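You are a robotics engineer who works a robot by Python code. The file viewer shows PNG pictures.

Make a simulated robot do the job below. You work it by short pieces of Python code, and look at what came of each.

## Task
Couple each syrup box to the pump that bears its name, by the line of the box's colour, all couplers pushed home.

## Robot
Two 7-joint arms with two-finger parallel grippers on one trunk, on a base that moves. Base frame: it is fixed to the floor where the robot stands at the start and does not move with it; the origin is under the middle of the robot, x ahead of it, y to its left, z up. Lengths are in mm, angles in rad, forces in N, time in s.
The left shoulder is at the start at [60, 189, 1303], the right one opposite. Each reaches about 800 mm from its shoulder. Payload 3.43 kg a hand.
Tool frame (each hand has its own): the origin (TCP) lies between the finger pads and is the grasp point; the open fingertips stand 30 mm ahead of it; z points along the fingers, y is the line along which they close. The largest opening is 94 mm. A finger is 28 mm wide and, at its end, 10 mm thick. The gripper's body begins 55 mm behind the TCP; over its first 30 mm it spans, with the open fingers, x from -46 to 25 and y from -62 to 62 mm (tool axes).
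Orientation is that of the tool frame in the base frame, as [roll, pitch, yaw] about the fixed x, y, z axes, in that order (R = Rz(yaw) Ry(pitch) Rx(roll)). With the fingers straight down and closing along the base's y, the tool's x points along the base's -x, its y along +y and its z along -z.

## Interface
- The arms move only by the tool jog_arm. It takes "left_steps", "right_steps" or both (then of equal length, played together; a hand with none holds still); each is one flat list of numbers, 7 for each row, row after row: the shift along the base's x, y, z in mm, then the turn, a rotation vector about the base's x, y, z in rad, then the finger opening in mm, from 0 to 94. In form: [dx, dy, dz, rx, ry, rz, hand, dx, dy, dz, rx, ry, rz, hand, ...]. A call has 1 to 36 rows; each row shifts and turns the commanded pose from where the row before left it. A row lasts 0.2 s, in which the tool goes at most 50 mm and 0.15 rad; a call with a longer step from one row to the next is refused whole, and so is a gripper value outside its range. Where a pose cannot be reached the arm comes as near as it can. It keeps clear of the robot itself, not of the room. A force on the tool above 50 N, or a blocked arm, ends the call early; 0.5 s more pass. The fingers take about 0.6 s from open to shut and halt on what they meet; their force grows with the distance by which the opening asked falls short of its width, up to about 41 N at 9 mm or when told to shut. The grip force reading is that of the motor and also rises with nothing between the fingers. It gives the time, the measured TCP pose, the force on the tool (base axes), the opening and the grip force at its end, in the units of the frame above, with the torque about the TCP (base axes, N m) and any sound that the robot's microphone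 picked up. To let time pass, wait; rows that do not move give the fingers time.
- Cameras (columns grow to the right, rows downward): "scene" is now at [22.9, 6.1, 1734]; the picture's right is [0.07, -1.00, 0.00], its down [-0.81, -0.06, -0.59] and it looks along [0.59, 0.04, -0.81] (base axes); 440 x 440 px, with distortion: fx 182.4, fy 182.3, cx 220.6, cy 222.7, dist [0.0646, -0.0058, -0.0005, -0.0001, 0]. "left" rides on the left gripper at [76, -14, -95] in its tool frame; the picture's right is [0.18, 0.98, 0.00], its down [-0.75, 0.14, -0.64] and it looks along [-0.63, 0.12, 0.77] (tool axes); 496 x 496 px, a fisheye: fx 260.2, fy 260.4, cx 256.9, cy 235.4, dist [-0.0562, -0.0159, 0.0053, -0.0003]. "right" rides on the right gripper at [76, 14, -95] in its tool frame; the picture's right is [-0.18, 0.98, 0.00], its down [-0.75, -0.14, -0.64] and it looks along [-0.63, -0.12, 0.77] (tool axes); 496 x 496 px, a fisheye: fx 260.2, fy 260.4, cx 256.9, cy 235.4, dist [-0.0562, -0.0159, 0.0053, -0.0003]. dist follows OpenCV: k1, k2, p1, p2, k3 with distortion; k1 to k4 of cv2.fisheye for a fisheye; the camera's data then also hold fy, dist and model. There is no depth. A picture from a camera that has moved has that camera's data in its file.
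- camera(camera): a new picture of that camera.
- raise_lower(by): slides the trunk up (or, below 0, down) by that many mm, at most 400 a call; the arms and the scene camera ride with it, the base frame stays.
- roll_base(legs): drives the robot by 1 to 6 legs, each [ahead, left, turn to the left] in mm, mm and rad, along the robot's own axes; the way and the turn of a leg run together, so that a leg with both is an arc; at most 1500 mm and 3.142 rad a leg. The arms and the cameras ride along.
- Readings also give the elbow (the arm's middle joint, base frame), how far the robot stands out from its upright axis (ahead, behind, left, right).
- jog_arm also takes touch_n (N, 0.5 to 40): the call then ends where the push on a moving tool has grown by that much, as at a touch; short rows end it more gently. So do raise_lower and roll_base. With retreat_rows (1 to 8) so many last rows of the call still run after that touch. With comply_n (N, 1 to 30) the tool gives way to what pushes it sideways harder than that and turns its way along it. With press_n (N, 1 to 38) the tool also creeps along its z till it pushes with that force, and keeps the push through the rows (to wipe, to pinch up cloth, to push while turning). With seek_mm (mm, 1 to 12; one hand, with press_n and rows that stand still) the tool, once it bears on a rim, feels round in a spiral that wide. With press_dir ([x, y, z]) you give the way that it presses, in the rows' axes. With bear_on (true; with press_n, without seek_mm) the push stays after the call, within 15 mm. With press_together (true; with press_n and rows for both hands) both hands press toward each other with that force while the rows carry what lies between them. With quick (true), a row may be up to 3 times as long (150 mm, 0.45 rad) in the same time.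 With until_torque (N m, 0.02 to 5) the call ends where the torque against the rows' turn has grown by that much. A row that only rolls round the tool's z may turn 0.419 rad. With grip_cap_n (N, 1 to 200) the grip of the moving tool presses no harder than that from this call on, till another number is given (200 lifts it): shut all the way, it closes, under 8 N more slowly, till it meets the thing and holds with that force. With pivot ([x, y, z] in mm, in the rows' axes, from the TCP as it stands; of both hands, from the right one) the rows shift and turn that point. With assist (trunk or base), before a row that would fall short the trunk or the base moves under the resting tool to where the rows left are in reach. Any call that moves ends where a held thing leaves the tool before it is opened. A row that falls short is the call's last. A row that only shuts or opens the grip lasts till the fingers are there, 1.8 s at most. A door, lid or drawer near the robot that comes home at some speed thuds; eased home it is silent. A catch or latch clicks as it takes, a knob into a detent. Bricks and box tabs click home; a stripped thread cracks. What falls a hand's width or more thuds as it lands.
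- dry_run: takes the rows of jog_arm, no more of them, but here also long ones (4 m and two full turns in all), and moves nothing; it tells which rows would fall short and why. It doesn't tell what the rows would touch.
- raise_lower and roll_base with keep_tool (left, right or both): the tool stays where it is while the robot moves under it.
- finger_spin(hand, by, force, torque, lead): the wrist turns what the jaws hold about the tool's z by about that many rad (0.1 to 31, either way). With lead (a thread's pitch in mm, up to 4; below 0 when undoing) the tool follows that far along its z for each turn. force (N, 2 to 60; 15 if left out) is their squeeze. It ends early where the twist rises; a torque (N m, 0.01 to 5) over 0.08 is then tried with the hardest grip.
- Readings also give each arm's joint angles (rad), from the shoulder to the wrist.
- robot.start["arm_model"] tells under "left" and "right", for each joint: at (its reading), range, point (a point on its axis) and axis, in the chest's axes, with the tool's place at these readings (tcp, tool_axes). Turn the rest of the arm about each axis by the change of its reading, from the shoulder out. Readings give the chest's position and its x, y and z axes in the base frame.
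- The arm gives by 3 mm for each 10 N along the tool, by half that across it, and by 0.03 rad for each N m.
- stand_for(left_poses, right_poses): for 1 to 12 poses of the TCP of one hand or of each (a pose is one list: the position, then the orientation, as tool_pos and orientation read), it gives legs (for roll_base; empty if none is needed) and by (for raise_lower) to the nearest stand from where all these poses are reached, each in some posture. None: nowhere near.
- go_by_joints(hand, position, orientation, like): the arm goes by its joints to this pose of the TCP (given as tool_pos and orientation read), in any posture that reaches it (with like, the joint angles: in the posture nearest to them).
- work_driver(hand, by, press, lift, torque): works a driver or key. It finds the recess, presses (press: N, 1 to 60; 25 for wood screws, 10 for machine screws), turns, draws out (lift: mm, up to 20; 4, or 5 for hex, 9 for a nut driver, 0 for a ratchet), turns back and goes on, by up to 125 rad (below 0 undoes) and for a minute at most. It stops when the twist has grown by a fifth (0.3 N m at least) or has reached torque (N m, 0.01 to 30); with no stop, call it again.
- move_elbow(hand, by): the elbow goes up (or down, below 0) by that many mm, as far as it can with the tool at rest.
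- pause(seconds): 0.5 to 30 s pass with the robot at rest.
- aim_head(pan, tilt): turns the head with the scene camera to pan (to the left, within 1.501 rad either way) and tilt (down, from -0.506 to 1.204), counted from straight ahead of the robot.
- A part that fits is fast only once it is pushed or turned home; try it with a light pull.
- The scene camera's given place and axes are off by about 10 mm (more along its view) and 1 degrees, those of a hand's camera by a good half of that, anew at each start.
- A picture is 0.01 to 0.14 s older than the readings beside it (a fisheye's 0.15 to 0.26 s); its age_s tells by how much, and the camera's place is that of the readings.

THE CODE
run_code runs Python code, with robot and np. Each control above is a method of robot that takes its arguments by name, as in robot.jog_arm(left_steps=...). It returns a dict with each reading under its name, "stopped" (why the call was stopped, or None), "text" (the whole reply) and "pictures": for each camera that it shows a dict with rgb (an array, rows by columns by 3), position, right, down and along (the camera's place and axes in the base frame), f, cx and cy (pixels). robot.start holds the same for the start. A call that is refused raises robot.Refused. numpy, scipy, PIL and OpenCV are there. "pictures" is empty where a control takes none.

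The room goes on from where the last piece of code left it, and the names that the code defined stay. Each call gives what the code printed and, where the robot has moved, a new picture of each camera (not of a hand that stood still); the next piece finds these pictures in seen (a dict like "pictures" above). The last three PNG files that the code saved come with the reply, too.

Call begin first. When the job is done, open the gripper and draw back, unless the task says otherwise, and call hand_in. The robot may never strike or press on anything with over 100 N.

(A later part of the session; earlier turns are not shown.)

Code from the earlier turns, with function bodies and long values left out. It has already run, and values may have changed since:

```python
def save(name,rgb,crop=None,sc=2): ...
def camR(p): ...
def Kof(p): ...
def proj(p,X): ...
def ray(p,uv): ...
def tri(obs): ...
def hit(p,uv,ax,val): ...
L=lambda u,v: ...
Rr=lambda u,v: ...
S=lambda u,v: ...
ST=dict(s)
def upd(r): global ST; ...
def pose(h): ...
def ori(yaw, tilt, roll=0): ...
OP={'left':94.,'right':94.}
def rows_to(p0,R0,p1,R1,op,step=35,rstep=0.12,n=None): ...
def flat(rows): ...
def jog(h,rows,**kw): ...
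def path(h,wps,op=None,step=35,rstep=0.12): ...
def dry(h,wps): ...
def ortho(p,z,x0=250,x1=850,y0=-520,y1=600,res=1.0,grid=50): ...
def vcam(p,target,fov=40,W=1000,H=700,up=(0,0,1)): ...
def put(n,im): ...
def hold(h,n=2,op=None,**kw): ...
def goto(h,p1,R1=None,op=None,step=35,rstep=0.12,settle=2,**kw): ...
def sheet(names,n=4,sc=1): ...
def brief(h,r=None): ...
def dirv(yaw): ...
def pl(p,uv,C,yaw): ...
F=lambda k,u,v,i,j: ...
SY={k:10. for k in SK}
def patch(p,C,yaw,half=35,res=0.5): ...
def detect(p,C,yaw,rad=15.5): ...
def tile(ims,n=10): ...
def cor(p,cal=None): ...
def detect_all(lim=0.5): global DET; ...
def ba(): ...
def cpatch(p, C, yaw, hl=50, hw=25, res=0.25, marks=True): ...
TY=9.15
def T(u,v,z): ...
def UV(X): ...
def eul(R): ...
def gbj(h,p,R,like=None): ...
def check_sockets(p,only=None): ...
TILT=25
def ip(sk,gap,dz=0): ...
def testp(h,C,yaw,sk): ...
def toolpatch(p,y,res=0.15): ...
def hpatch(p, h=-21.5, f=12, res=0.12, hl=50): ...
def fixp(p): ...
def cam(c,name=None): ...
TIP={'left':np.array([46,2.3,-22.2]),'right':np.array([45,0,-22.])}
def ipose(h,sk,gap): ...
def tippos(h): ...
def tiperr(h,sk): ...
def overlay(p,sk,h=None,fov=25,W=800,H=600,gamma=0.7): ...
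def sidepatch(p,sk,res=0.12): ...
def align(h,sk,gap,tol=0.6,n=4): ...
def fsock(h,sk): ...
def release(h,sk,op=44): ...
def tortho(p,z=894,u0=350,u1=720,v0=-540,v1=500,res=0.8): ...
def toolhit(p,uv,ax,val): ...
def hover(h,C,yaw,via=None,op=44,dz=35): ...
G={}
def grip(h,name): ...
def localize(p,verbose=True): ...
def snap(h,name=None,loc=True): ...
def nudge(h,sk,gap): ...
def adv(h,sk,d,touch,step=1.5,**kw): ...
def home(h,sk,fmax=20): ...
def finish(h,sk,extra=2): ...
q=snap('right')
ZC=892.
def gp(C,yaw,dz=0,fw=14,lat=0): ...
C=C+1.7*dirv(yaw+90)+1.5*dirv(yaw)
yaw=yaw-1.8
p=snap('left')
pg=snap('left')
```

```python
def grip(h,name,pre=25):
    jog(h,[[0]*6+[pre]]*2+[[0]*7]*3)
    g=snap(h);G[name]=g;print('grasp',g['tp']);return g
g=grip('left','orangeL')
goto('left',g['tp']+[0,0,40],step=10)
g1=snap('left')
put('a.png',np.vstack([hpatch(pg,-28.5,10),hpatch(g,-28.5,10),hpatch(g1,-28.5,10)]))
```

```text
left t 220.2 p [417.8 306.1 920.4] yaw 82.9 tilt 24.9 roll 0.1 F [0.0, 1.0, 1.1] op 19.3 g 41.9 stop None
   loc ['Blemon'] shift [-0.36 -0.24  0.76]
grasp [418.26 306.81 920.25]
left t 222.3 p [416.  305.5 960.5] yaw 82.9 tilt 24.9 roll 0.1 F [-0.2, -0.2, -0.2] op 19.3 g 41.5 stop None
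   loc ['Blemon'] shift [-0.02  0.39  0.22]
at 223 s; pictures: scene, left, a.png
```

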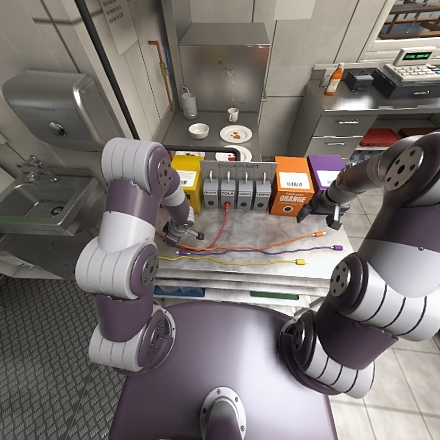

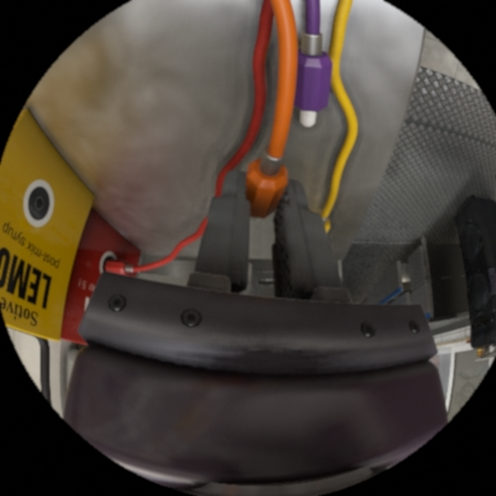

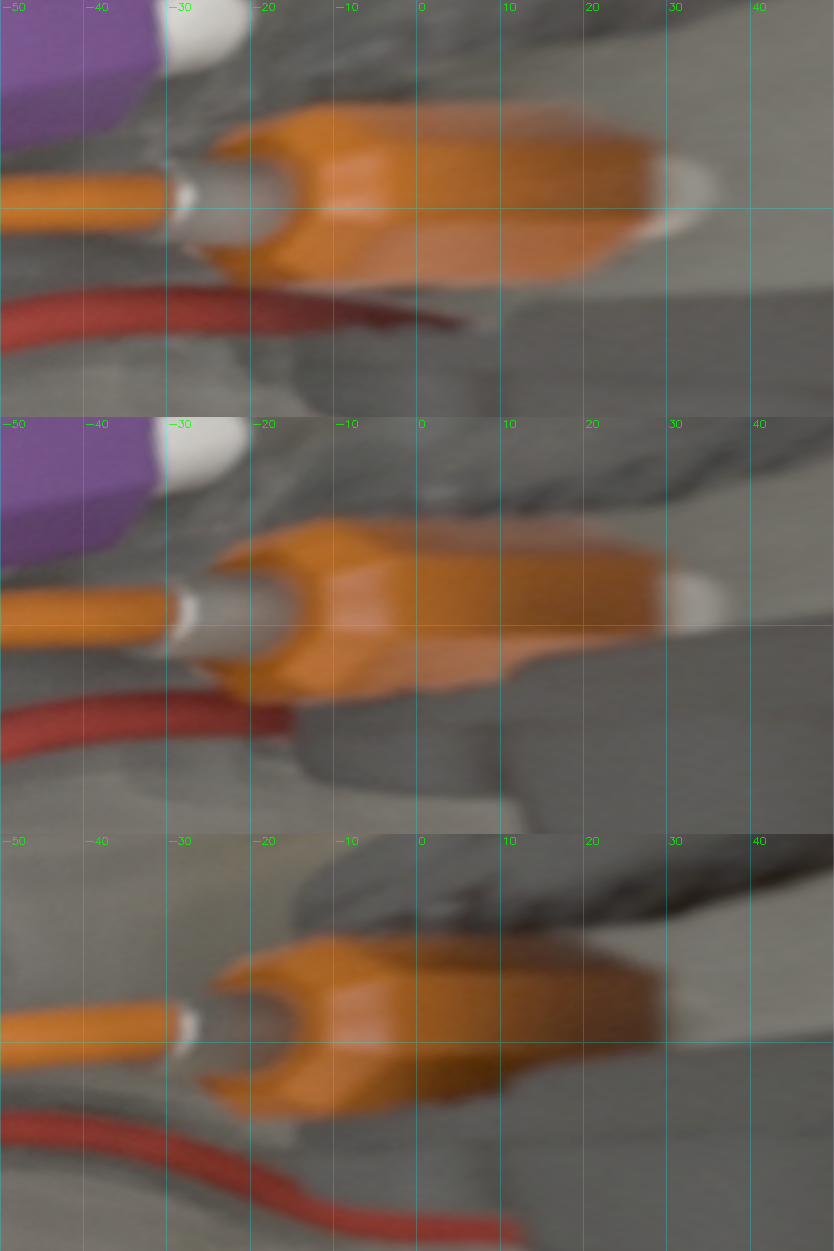

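```python
TIP['left']=np.array([41.5,2.2,-29.2])
P1,R1=ipose('left','Porange',22)
rows=path('left',[(T(480,200,1020),ori(70,TILT)),(T(560,120,1010),ori(30,TILT)),(T(595,100,985),ori(12,TILT)),(P1,R1)],step=15,rstep=0.09)
jog('left',rows+[[0]*7]*2)
p=snap('left');print(tiperr('left','Porange'))
P1,R1=ipose('left','Porange',7);goto('left',P1,R1,step=8)
goto('right',T(560,-90,1020),ori(62,42))
q=snap('right');p=snap('left');print(tiperr('left','Porange'))
put('a.png',overlay(p,'Porange','left',35));put('b.png',sidepatch(q,'Porange'));put('c.png',tortho(cam('scene'),892,u0=300))
```

```text
left t 227.7 p [605.1 199.  965.5] yaw 9.1 tilt 25.0 roll -0.2 F [0.2, 0.5, 0.2] op 19.3 g 40.8 stop None
   loc ['Blemon', 'Pcherry', 'Plemon'] shift [ 0.58 -0.99 -0.29]
[-20.24   0.08   2.01]
left t 229.2 p [618.5 201.7 964. ] yaw 9.1 tilt 25.0 roll -0.2 F [-0.2, -0.3, -1.3] op 19.3 g 41.1 stop None
right t 232.4 p [ 565.2    2.8 1023.6] yaw 61.8 tilt 41.8 roll -0.3 F [0.4, 0.0, -0.5] op 94.1 g 0.1 stop None
   loc ['Pcherry', 'Plemon'] shift [0.05 1.84 0.95]
   loc ['Blemon', 'Pcherry'] shift [-0.66 -0.61 -0.09]
[-5.94  0.11 -1.55]
at 234 s; pictures: scene, right, left, a.png, b.png, c.png
```

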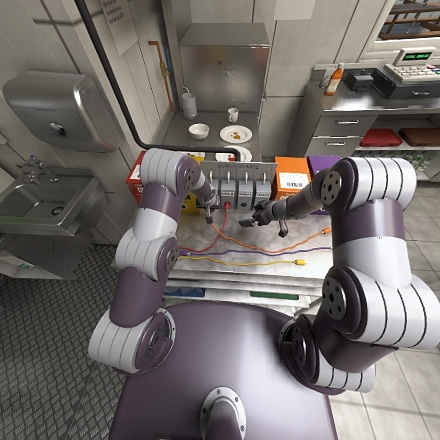

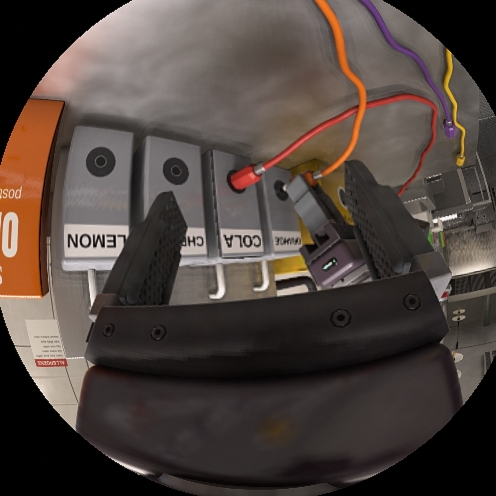

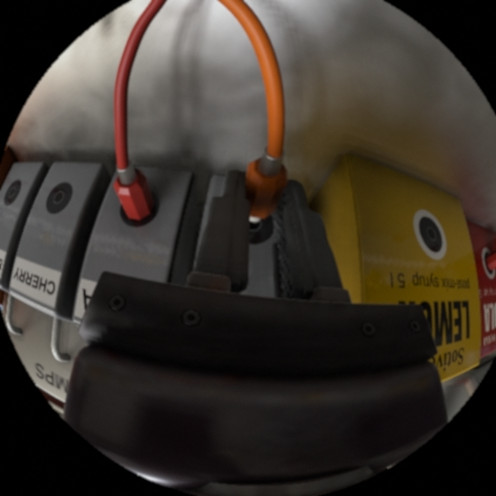

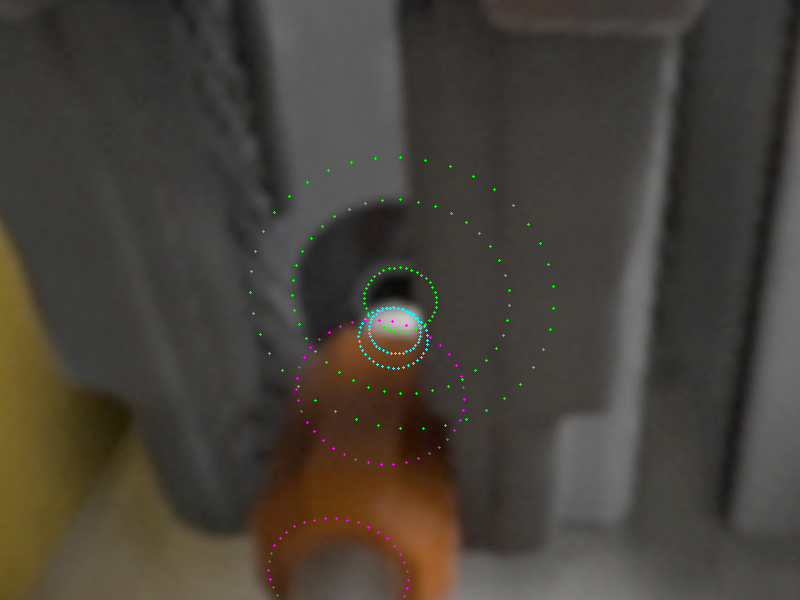

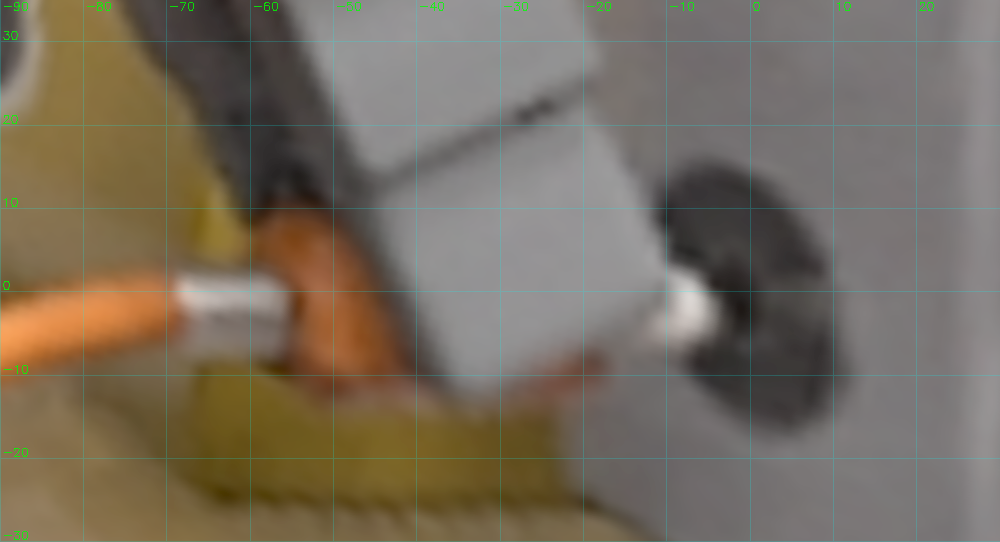

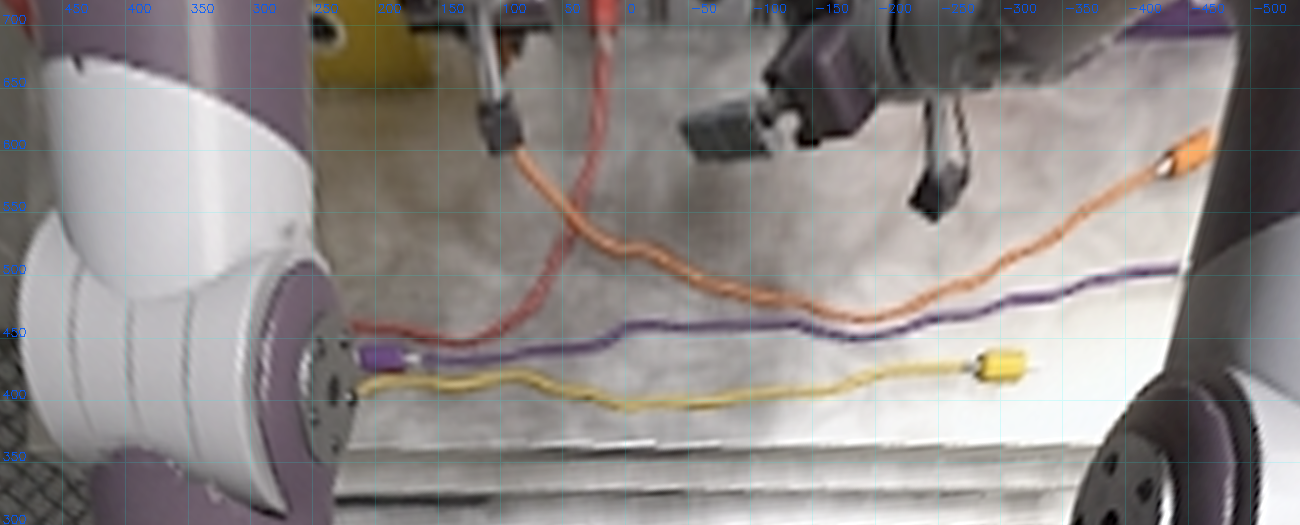

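```python
p=nudge('left','Porange',4)
p=adv('left','Porange',11,7)
put('a.png',overlay(p,'Porange','left',35))
if p['e'][0]>3.5: p=home('left','Porange')
q=snap('right');put('b.png',sidepatch(q,'Porange'))
```

```text
left t 234.4 p [621.1 200.8 964.4] yaw 9.1 tilt 25.0 roll -0.2 F [0.7, -0.7, -0.4] op 19.3 g 40.5 stop None
   loc ['Blemon', 'Pcherry'] shift [-0.13  0.1   1.02]
   err [-4.15  0.63 -0.53]
left t 237.1 p [631.  203.6 963.2] yaw 9.1 tilt 24.8 roll -0.1 F [-3.1, -0.6, 0.0] op 19.3 g 40.8 stop None
   tip [ 5.74  0.92 -0.6 ] F [-2.78  0.79 -0.05] T [-0.01, 0.04, 0.02] 
left t 239.3 p [634.1 204.  962.5] yaw 9.3 tilt 24.9 roll 0.1 F [-4.8, -0.2, 0.2] op 19.3 g 41.3 stop None
   tip [10.51  0.87 -0.63] F [-4.64  0.18  0.63] T [-0.05, 0.08, 0.03] 
left t 240.8 p [635.9 204.2 963.2] yaw 9.3 tilt 24.8 roll 0.0 F [-7.1, -1.3, 0.7] op 19.3 g 41.1 stop None
   tip [11.4   0.69 -0.56] F [-8.06 -0.1   2.14] T [-0.02, 0.18, 0.01] 
left t 242.2 p [637.7 204.1 963.4] yaw 9.2 tilt 24.5 roll 0.0 F [-11.4, -2.9, 2.7] op 19.3 g 41.3 stop None
   tip [12.4   0.47 -0.53] F [-11.92  -0.65   1.94] T [-0.04, 0.24, 0.01] 
left t 243.6 p [640.2 205.5 962.9] yaw 9.2 tilt 24.5 roll 0.1 F [-14.1, -3.4, 1.3] op 19.3 g 41.3 stop None
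   tip [15.02  1.01 -0.83] F [-15.25  -0.85   2.11] T [-0.11, 0.27, 0.05] 
left t 245.6 p [640.2 205.5 962.9] yaw 9.2 tilt 24.5 roll 0.1 F [-6.6, -0.7, 3.7] op 19.3 g 41.0 stop stopped in row 3 (left hand): the force on the tool changed by as much as was asked; the commanded pose now lies on the row's line, as far along as the tool got
    >> stopped in row 3 (left hand): the force on the tool changed by as much as was asked; the commanded pose now lies on the row's line, as far along as the tool got
   tip [15.    1.01 -0.86] F [-6.59 -0.35  0.88] T [-0.08, 0.13, -0.01] 
left t 247.0 p [640.3 205.5 963. ] yaw 9.4 tilt 24.2 roll 0.1 F [-10.7, -2.5, 0.7] op 19.3 g 41.3 stop None
   tip [15.22  0.71 -0.83] F [-11.61  -0.33   1.54] T [0.01, 0.19, 0.02] 
left t 248.4 p [640.3 205.4 962.9] yaw 9.4 tilt 24.5 roll 0.3 F [-16.5, -3.7, 1.9] op 19.3 g 41.1 stop None
   tip [15.14  0.89 -0.82] F [-17.35  -0.75   2.36] T [-0.11, 0.27, -0.03] 
left t 250.0 p [640.2 205.3 962.8] yaw 9.4 tilt 24.5 roll 0.4 F [-5.8, -0.2, 2.1] op 19.3 g 40.7 stop stopped in row 2 (left hand): the force on the tool changed by as much as was asked; the commanded pose now lies on the row's line, as far along as the tool got
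    >> stopped in row 2 (left hand): the force on the tool changed by as much as was asked; the commanded pose now lies on the row's line, as far along as the tool got
   tip [15.17  1.28 -0.86] F [-5.44  0.28  1.51] T [0.01, 0.07, -0.02] 
   loc ['Pcherry', 'Plemon'] shift [0.33 1.87 0.58]
at 251 s; pictures: scene, left, a.png, b.png
```

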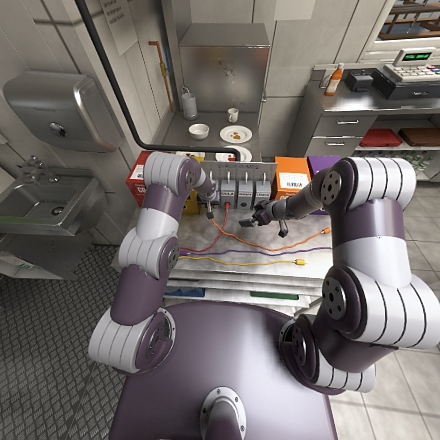

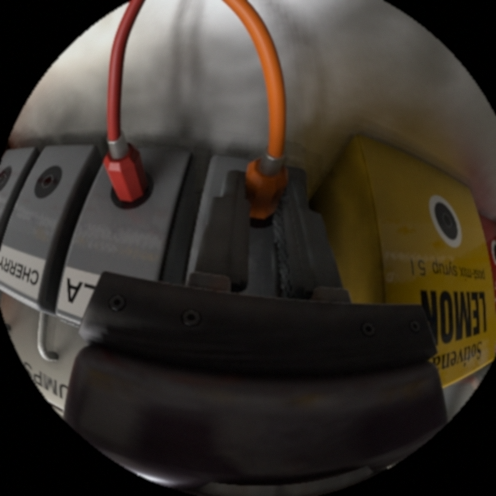

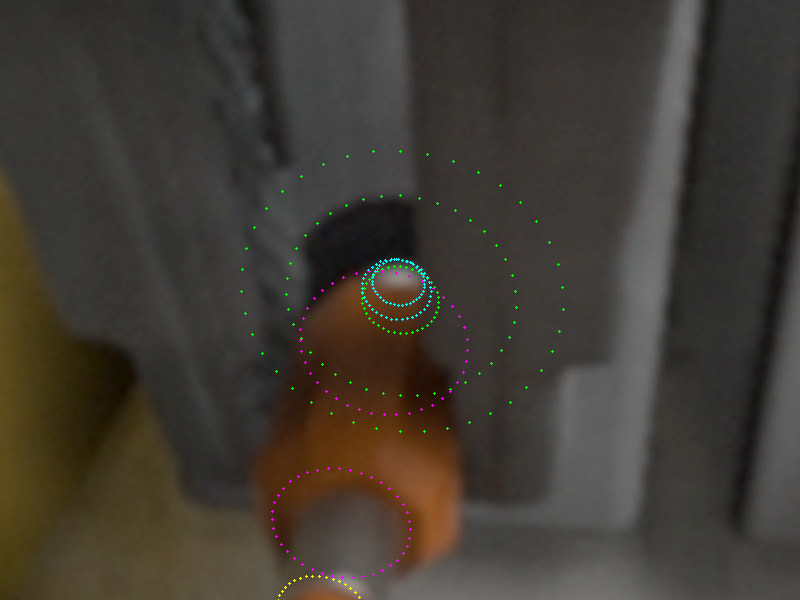

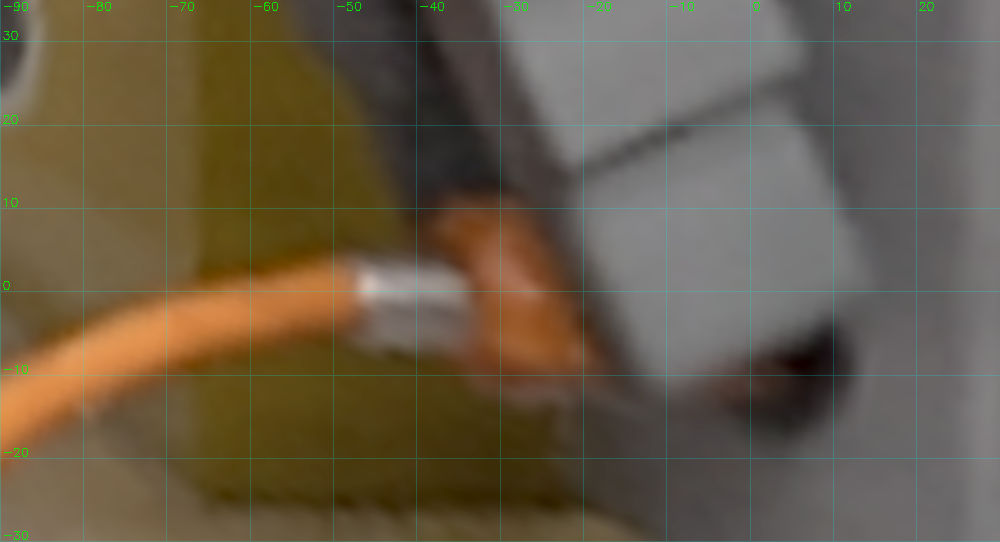

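```python
p=adv('left','Porange',-2,20,step=1)
jog('left',[[0]*6+[28]]*3)
d=-7*dirv(SY['Porange'])+[0,0,-4]
jog('left',[[*(d/3),0,0,0,28]]*3+[[0]*6+[28]]*2)
jog('left',[[0]*7]*4)
TIP['left']=np.array([47.5,2.2,-25.2])
p=snap('left');print(tiperr('left','Porange'),fsock('left','Porange'))
q=snap('right');put('a.png',sidepatch(q,'Porange'))
p=adv('left','Porange',4,14,step=1)
if not p['snap']: p=adv('left','Porange',3,8,step=1)
q=snap('right');put('b.png',sidepatch(q,'Porange'))
```

```text
left t 251.8 p [640.1 205.5 962.6] yaw 9.5 tilt 24.9 roll -0.1 F [-3.6, 0.2, -0.1] op 19.3 g 40.4 stop None
   tip [15.18  1.31 -0.84] F [-3.35  0.31  0.79] T [0.04, 0.07, 0.03] 
left t 253.4 p [639.9 205.8 963.3] yaw 9.5 tilt 25.1 roll -0.0 F [-4.5, -0.7, 2.5] op 28.1 g 0.1 stop None
left t 254.5 p [633.1 204.1 960.2] yaw 9.5 tilt 25.1 roll -0.0 F [0.3, -0.4, 0.2] op 28.2 g 0.1 stop None
left t 255.7 p [633.1 203.9 960.4] yaw 9.5 tilt 24.9 roll -0.1 F [-0.9, 0.2, 0.4] op 19.2 g 40.9 stop None
   loc ['Blemon', 'Pcherry'] shift [ 0.08  0.36 -0.12]
[14.81  0.55  0.32] [-0.76  0.26 -0.21]
   loc ['Pcherry', 'Plemon'] shift [0.32 1.8  0.57]
left t 258.0 p [633.2 203.9 960.6] yaw 9.5 tilt 25.0 roll -0.0 F [-5.8, -1.2, 3.3] op 19.2 g 41.2 stop None
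   tip [15.24  1.2   0.04] F [-7.32 -0.15  3.04] T [0.01, 0.05, 0.05] 
left t 259.5 p [634.8 202.9 959.6] yaw 9.4 tilt 24.5 roll 0.0 F [-10.0, -1.8, 1.5] op 19.2 g 41.2 stop None
    >> heard: snap
   tip [16.86  0.76  0.14] F [-10.98  -0.06   2.13] T [-0.03, 0.16, -0.03] SNAP
   loc ['Pcherry', 'Plemon'] shift [0.28 0.63 0.41]
at 261 s; pictures: scene, left, a.png, b.png
```

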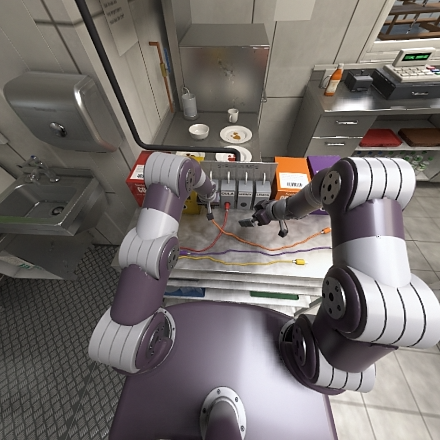

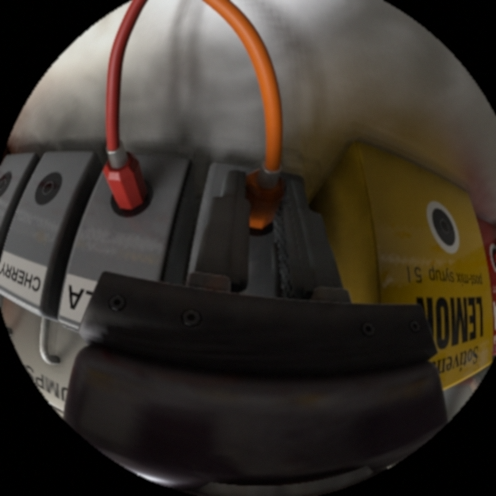

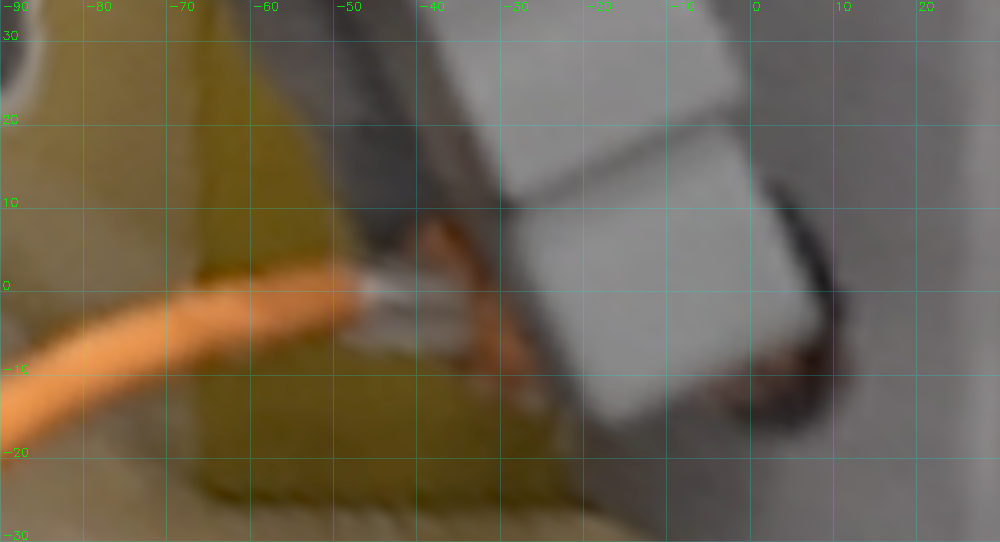

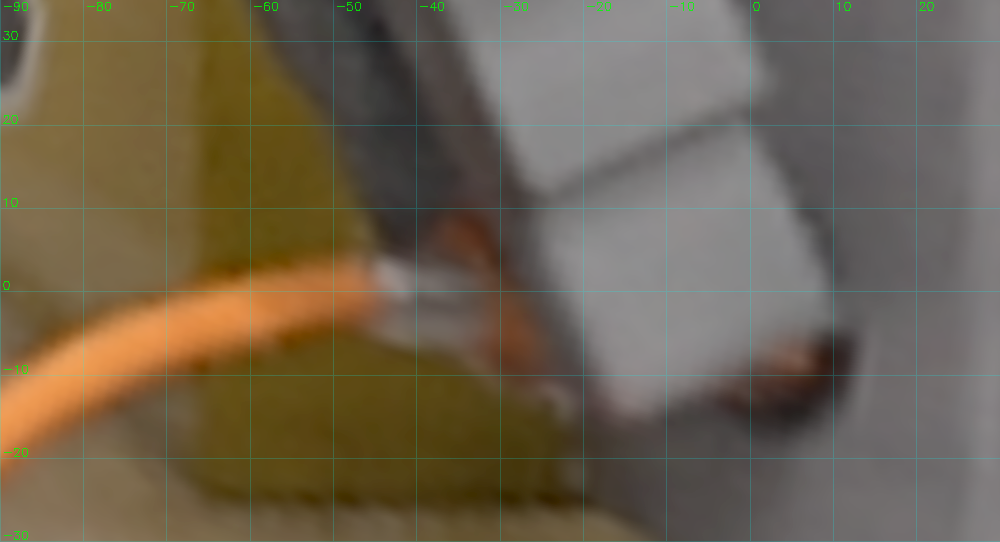

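```python
finish('left','Porange',2.5)
release('left','Porange',40)
q=snap('right');put('b.png',sidepatch(q,'Porange'))
goto('left',T(520,230,1080),ori(10,10))
goto('right',T(520,-250,1070),ori(20,25))
goto('right',T(540,-420,1050),ori(10,8))
q=snap('right');put('a.png',tortho(q,892,u0=380,u1=720,v0=-560,v1=-150,res=0.4))
```

```text
left t 261.5 p [634.9 202.9 959.5] yaw 9.6 tilt 24.5 roll 0.1 F [-14.8, -0.8, 2.8] op 19.2 g 40.8 stop None
   tip [16.91  0.79  0.12] F [-14.55   1.17   3.28] T [0.02, 0.15, 0.07] 
left t 263.5 p [634.6 203.  959.2] yaw 9.5 tilt 25.1 roll -0.0 F [-1.4, 0.2, 2.6] op 19.2 g 41.3 stop None
   tip [16.73  0.82  0.28] F [-0.86  1.01  2.12] T [0.03, -0.01, 0.01] 
left t 264.8 p [634.5 202.9 959.1] yaw 9.5 tilt 25.2 roll -0.0 F [3.6, 1.9, 0.8] op 19.2 g 41.4 stop None
   tip [16.76  0.88  0.29] F [4.47 0.97 0.15] T [0.02, -0.06, 0.06] 
left t 266.1 p [634.5 203.  959.1] yaw 9.5 tilt 25.2 roll -0.0 F [1.2, 0.7, 1.8] op 19.2 g 40.9 stop None
   tip [16.75  0.88  0.31] F [-0.68  0.78  2.48] T [0.05, -0.1, 0.07] 
left t 267.6 p [636.  203.6 958.2] yaw 9.5 tilt 25.1 roll -0.0 F [-0.1, 0.1, 0.0] op 40.2 g 0.1 stop None
left t 269.4 p [ 592.3  199.  1016.9] yaw 9.5 tilt 25.1 roll -0.0 F [-1.1, 0.7, 0.0] op 40.2 g 0.2 stop None
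   loc ['Pcherry', 'Plemon'] shift [-0.04  1.22  0.02]
left t 271.5 p [ 476.9  307.4 1081.3] yaw 9.6 tilt 10.1 roll 0.0 F [-0.6, 0.8, 0.6] op 40.2 g 0.1 stop None
right t 273.4 p [ 552.8 -164.8 1071.1] yaw 20.2 tilt 25.3 roll 0.0 F [0.1, 0.1, 0.8] op 94.1 g 0.1 stop None
right t 275.1 p [ 597.8 -327.8 1050.4] yaw 9.8 tilt 7.5 roll 0.2 F [-0.4, -1.3, 0.3] op 94.1 g 0.1 stop None
   loc ['Bcherry'] shift [-0.88 -0.53  0.17]
at 276 s; pictures: scene, right, left, b.png, a.png
```

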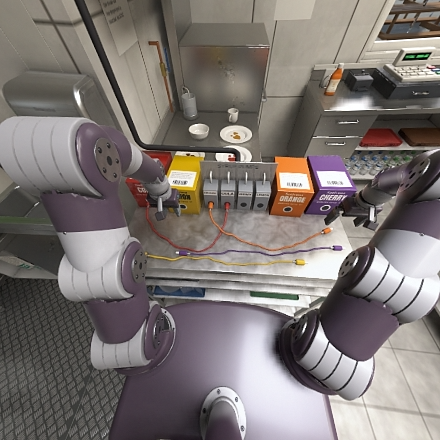

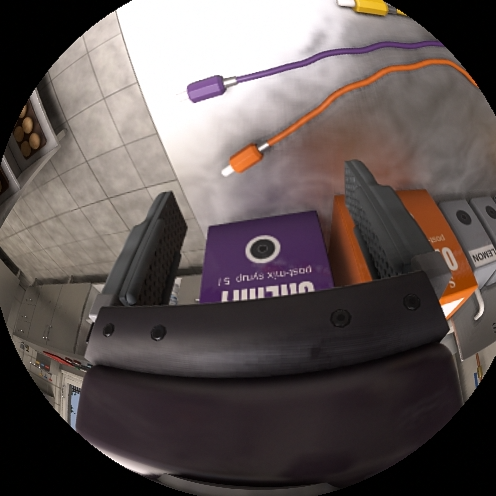

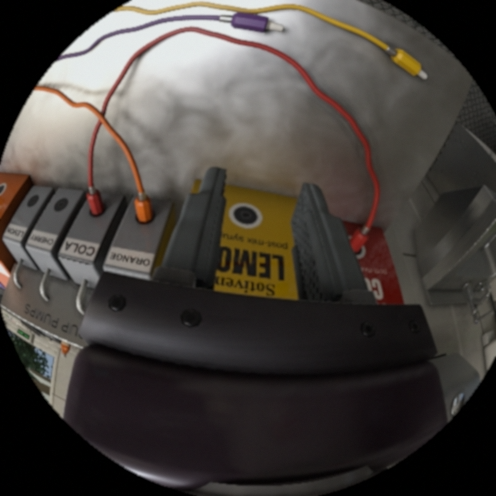

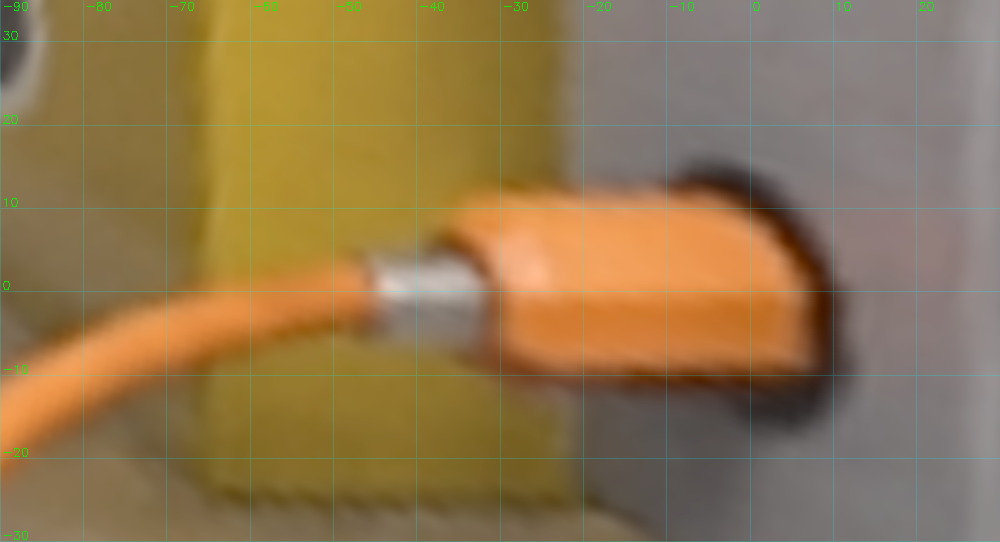

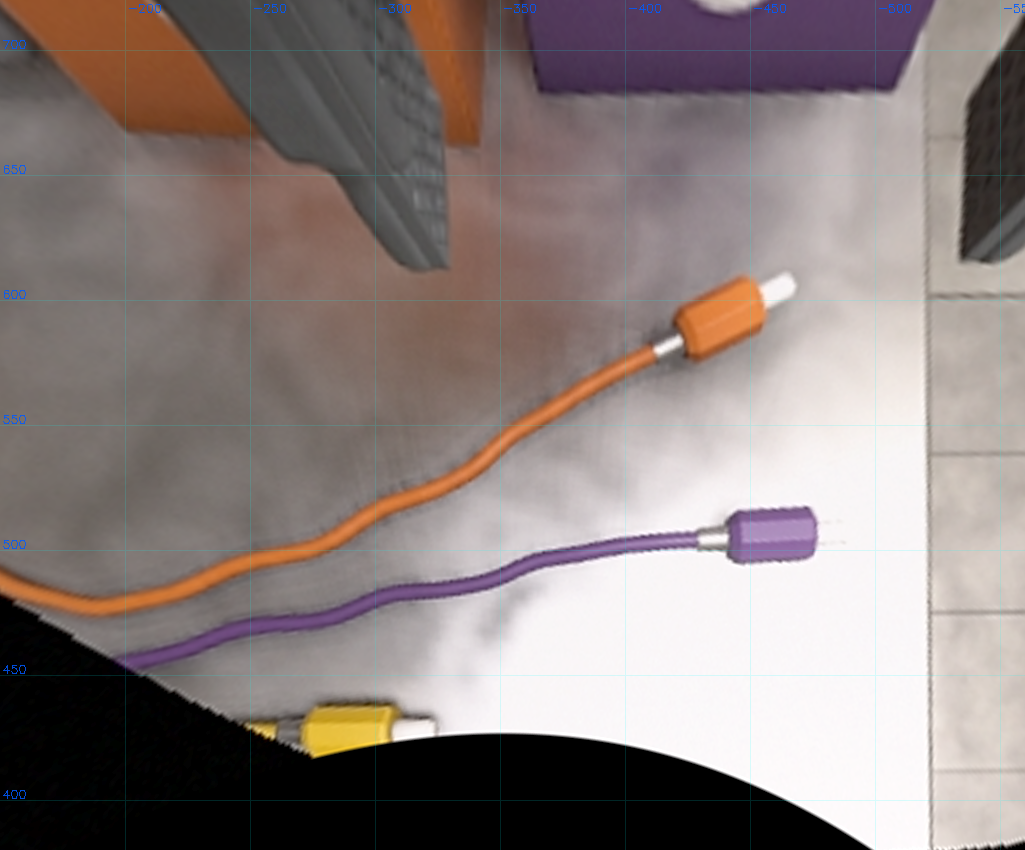

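```python
C=T(593,-438,ZC);yaw=-54.7
p=hover('right',C,yaw,via=[(T(550,-400,1050),ori(-30,20))])
```

```text
right t 279.1 p [ 640.7 -318.9  949.9] yaw -55.0 tilt 25.3 roll -0.1 F [-0.3, -0.4, -0.1] op 44.4 g 0.0 stop None
   loc ['Bcherry'] shift [-0.69 -0.62 -0.27]
at 280 s; pictures: scene, right, a.png
```

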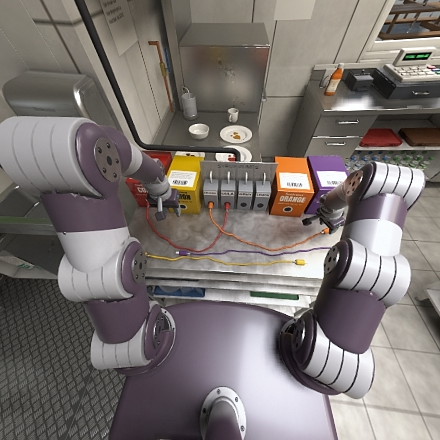

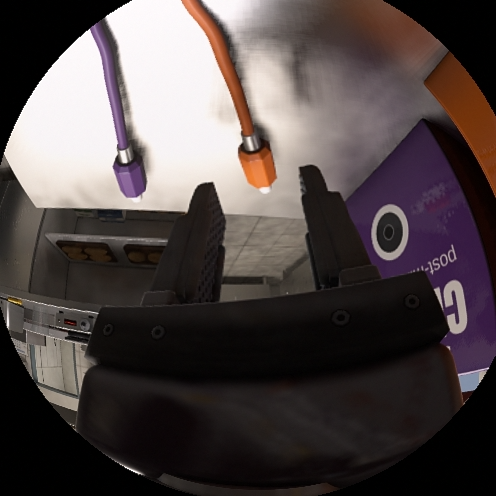

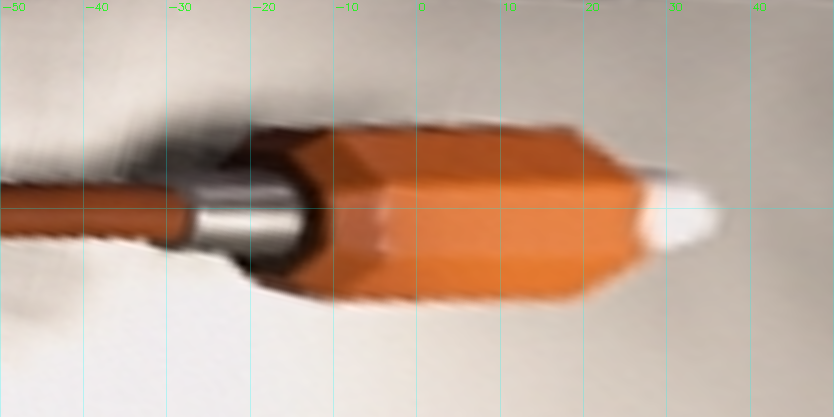

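```python
def take(h,name,C,yaw,dz=0,fw=14,op=None,lift=45):
    lat={'left':2.2,'right':0.3}[h]
    goto(h,gp(C,yaw,dz+10,fw,lat),ori(yaw,TILT),op=op,step=8)
    p=snap(h)
    r=goto(h,gp(C,yaw,dz,fw,lat),ori(yaw,TILT),step=2.5,touch_n=3)
    pg=snap(h);print('at',pg['tp'],'aim',gp(C,yaw,dz,fw,lat))
    if r['stopped'] and pg['tp'][2]>915.3+dz+2:
        put('a.png',cpatch(cor(pg),C,yaw,res=0.12));return None
    if r['stopped']: jog(h,[[0,0,1.5,0,0,0,OP[h]]]+[[0]*6+[OP[h]]]*2)
    g=grip(h,name);z=np.mean([pg['tp'][2],g['tp'][2]]) if not r['stopped'] else g['tp'][2]
    goto(h,g['tp']+[0,0,lift],step=12)
    g1=snap(h);hh=891.3-z;print('h',hh)
    put('a.png',np.vstack([hpatch(pg,hh,fw),hpatch(g,hh,fw),hpatch(g1,hh,fw)]))
    return hh
C=C+1.5*dirv(yaw)-0.6*dirv(yaw+90)
hh=take('right','orangeR',C,yaw)
```

```text
right t 280.9 p [ 647.8 -328.8  927.4] yaw -54.6 tilt 25.0 roll -0.1 F [-0.2, -0.3, 0.1] op 44.4 g 0.1 stop None
   loc [] shift [-0.3   0.09  0.03]
right t 283.1 p [ 646.5 -327.5  913.5] yaw -54.5 tilt 24.6 roll 0.0 F [0.2, -0.8, -0.7] op 44.4 g 0.0 stop None
   loc [] shift [-0.77  0.12 -0.06]
at [ 648.22 -327.5   913.68] aim [ 647.15 -328.45  915.3 ]
right t 285.3 p [ 647.1 -329.6  913.7] yaw -54.9 tilt 24.7 roll 0.1 F [0.1, -0.1, 1.1] op 18.9 g 41.3 stop None
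   loc [] shift [-0.04 -0.62  0.17]
grasp [ 647.02 -328.53  913.47]
right t 287.2 p [ 646.7 -327.2  958.4] yaw -55.0 tilt 24.7 roll 0.2 F [0.1, 0.3, -0.6] op 18.9 g 40.7 stop None
   loc ['Bcherry'] shift [-0.16 -0.04 -0.44]
h -22.271337208281352
at 288 s; pictures: scene, right, a.png
```

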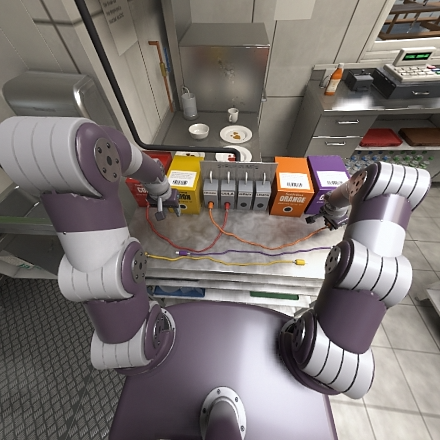

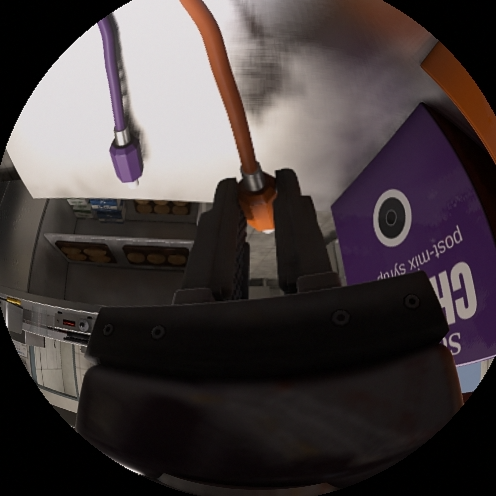

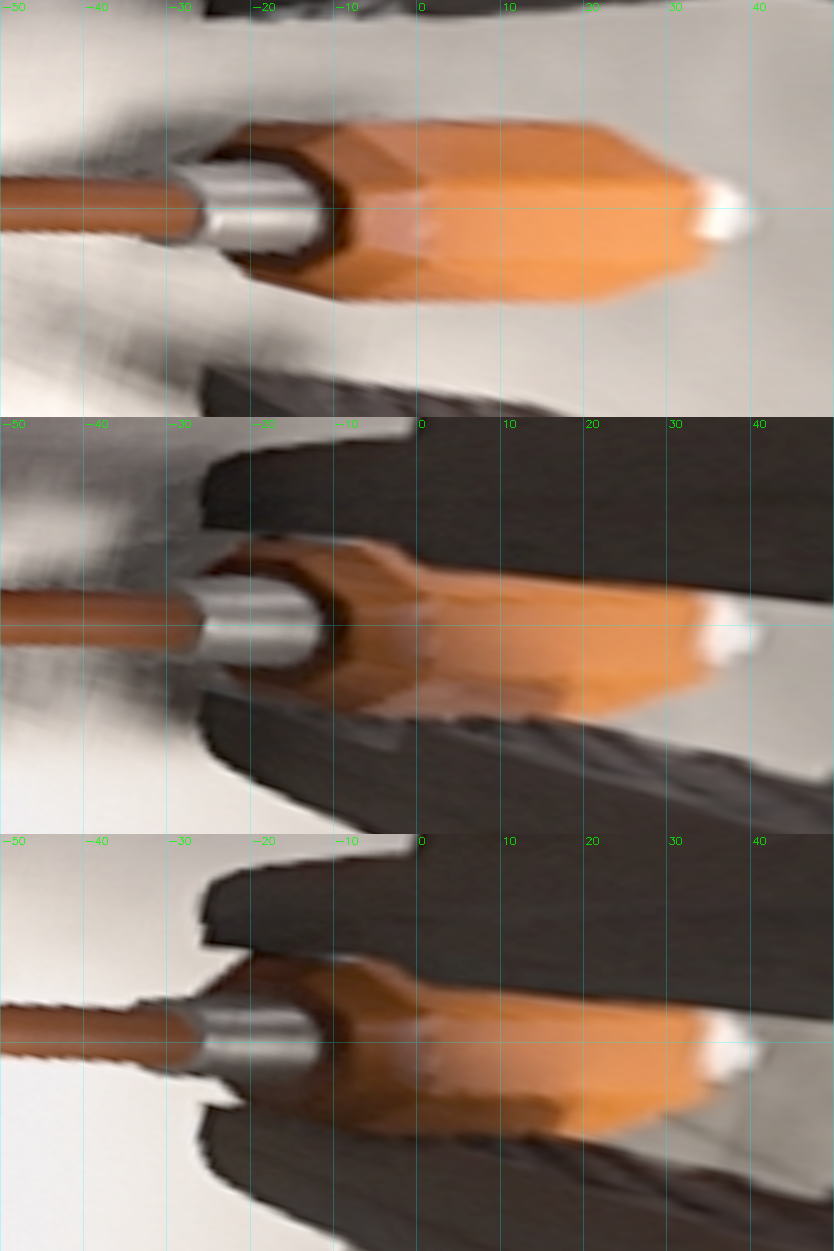

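```python
TIP['right']=np.array([46.2,-0.2,-22.4])
P1,R1=ipose('right','Borange',12)
rows=path('right',[(T(588,-400,1010),ori(-40,TILT)),(T(595,-310,1020),ori(0,TILT)),(P1+[0,0,45]-4*dirv(TY),R1),(P1,R1)],step=15,rstep=0.09)
jog('right',rows+[[0]*7]*2)
p=snap('right');print(tiperr('right','Borange'))
p=nudge('right','Borange',6)
put('c.png',tortho(cam('scene'),892,u0=300))
jog('left',path('left',[(T(520,50,1080),ori(-30,30)),(T(550,-90,1030),ori(-48,42))],op=94)+[[0]*6+[94]]*2)
q=snap('left');p=snap('right');print(tiperr('right','Borange'))
put('a.png',overlay(p,'Borange','right',35));put('b.png',sidepatch(q,'Borange'))
```

```text
right t 292.3 p [ 650.1 -162.1  959.1] yaw 6.7 tilt 25.0 roll 0.1 F [0.5, 0.1, 0.5] op 18.9 g 41.2 stop None
   loc ['Plemon', 'Bcherry'] shift [-0.04 -0.37  0.53]
[-9.3  -0.6  -0.06]
right t 294.1 p [ 654.1 -161.5  958. ] yaw 6.7 tilt 25.0 roll 0.1 F [1.1, -0.1, -0.7] op 18.9 g 40.6 stop None
   loc ['Plemon', 'Bcherry'] shift [-0.11  0.91  0.49]
   err [-6.37 -0.68  0.39]
left t 298.5 p [ 557.7   -0.4 1028.7] yaw -47.7 tilt 41.8 roll -0.3 F [0.7, 0.3, 0.3] op 93.8 g 0.0 stop None
   loc ['Pcherry', 'Plemon'] shift [ 0.13 -0.12 -1.31]
   loc ['Plemon', 'Bcherry'] shift [-0.09  0.93  0.45]
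[-6.18 -0.76  0.32]
at 300 s; pictures: scene, right, left, c.png, a.png, b.png
```

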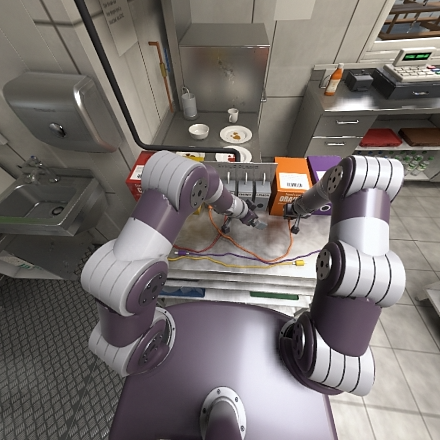

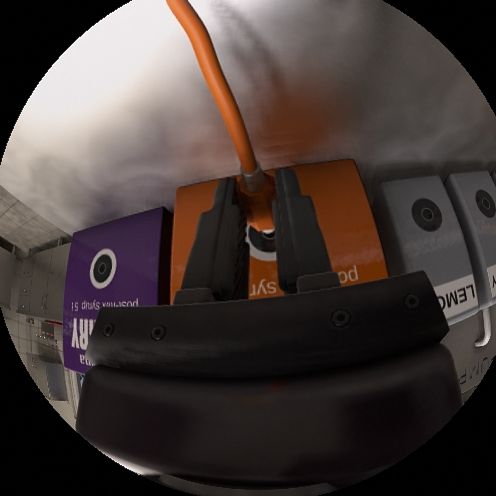

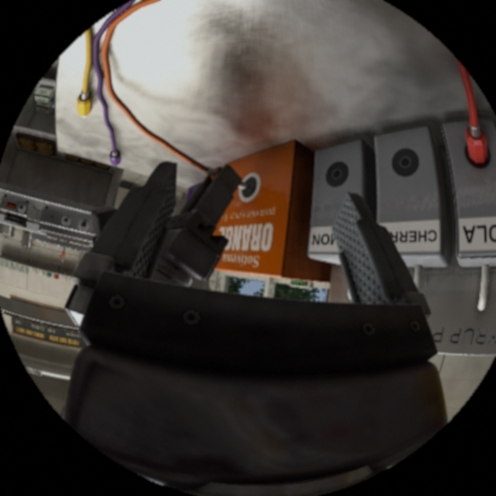

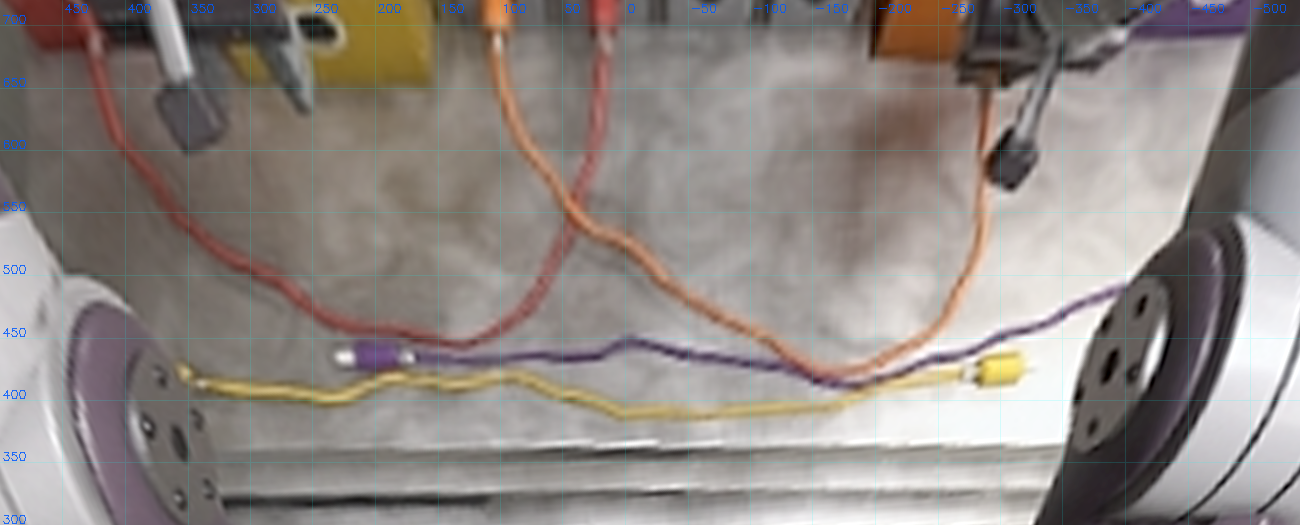

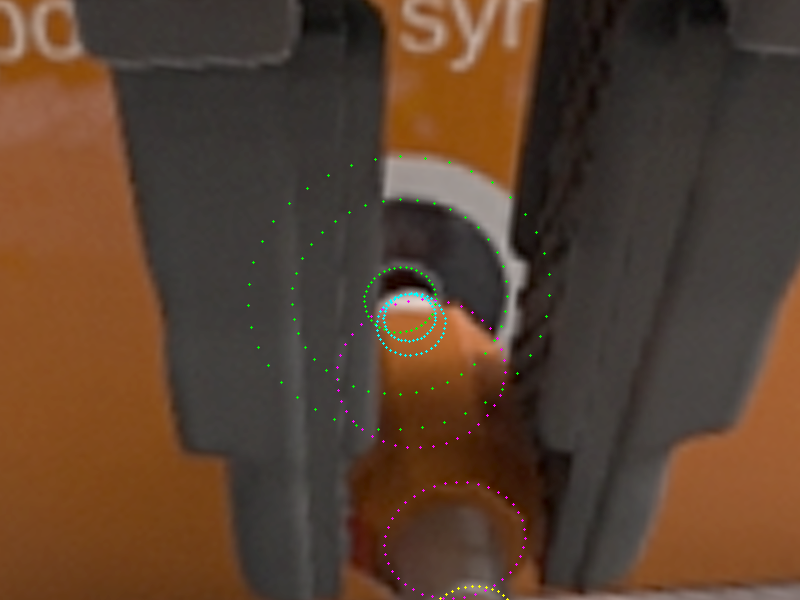

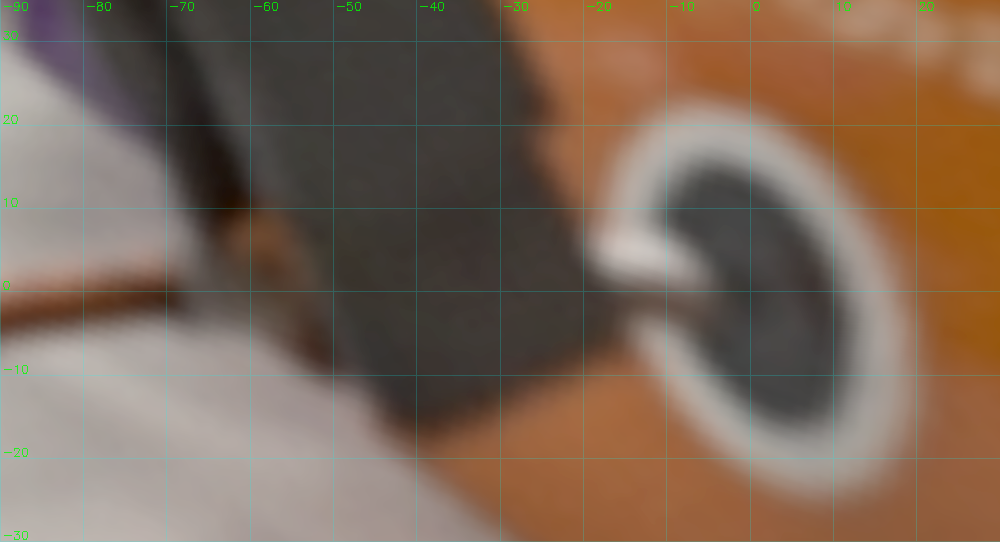

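```python
TIP['right']=np.array([46.2,0.1,-22.0])
def home(h,sk,fmax=18):
    for i in range(7):
        e=tiperr(h,sk);f=fsock(h,sk)
        d=6 if e[0]<9 else 3
        p=adv(h,sk,d,10,step=1)
        if p['snap'] or -p['F'][0]>fmax-2 or p['e'][0]>19 or ST['stopped']: break
    return p
p=nudge('right','Borange',4)
p=adv('right','Borange',11,7)
if p['e'][0]>3.5: p=home('right','Borange')
put('a.png',overlay(p,'Borange','right',35))
q=snap('left');put('b.png',sidepatch(q,'Borange'))
```

```text
right t 300.6 p [ 656.4 -161.1  957.9] yaw 6.7 tilt 25.0 roll 0.1 F [0.6, -0.7, -1.0] op 18.9 g 41.4 stop None
   loc ['Plemon', 'Bcherry'] shift [ 0.2  -0.44  0.05]
   err [-5.03  0.37  0.32]
right t 303.1 p [ 666.1 -160.   957.8] yaw 6.5 tilt 25.0 roll 0.1 F [-2.4, -2.5, 1.7] op 18.9 g 41.5 stop None
   tip [ 5.5   0.01 -0.06] F [-1.88 -1.67  0.98] T [-0.09, -0.05, -0.08] 
right t 305.2 p [ 672.3 -159.6  957.7] yaw 6.3 tilt 25.2 roll 0.1 F [-3.6, -4.5, 1.4] op 18.9 g 41.3 stop None
   tip [10.41 -0.12 -0.15] F [-3.02 -3.04  1.6 ] T [-0.06, -0.04, -0.09] 
right t 306.7 p [ 673.6 -159.3  956.4] yaw 6.5 tilt 25.0 roll 0.1 F [-5.1, -2.4, 3.0] op 18.9 g 41.6 stop None
   tip [11.99  0.1  -0.38] F [-6.57 -2.08  3.42] T [-0.05, -0.04, -0.04] 
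right t 308.1 p [ 674.2 -159.6  957.7] yaw 6.4 tilt 24.8 roll 0.1 F [-10.1, -3.1, 3.5] op 18.9 g 41.4 stop None
   tip [13.15 -0.3  -0.09] F [-11.16  -2.18   4.09] T [-0.09, 0.08, -0.13] 
right t 309.7 p [ 677.7 -159.   957.5] yaw 6.4 tilt 24.9 roll 0.0 F [-9.5, -3.6, 5.2] op 18.9 g 40.6 stop None
    >> heard: snap
   tip [17.   -0.36 -0.06] F [-9.81 -3.06  4.3 ] T [-0.1, 0.0, -0.09] SNAP
   loc ['Pcherry', 'Plemon'] shift [ 0.16  0.39 -1.59]
at 311 s; pictures: scene, right, a.png, b.png
```

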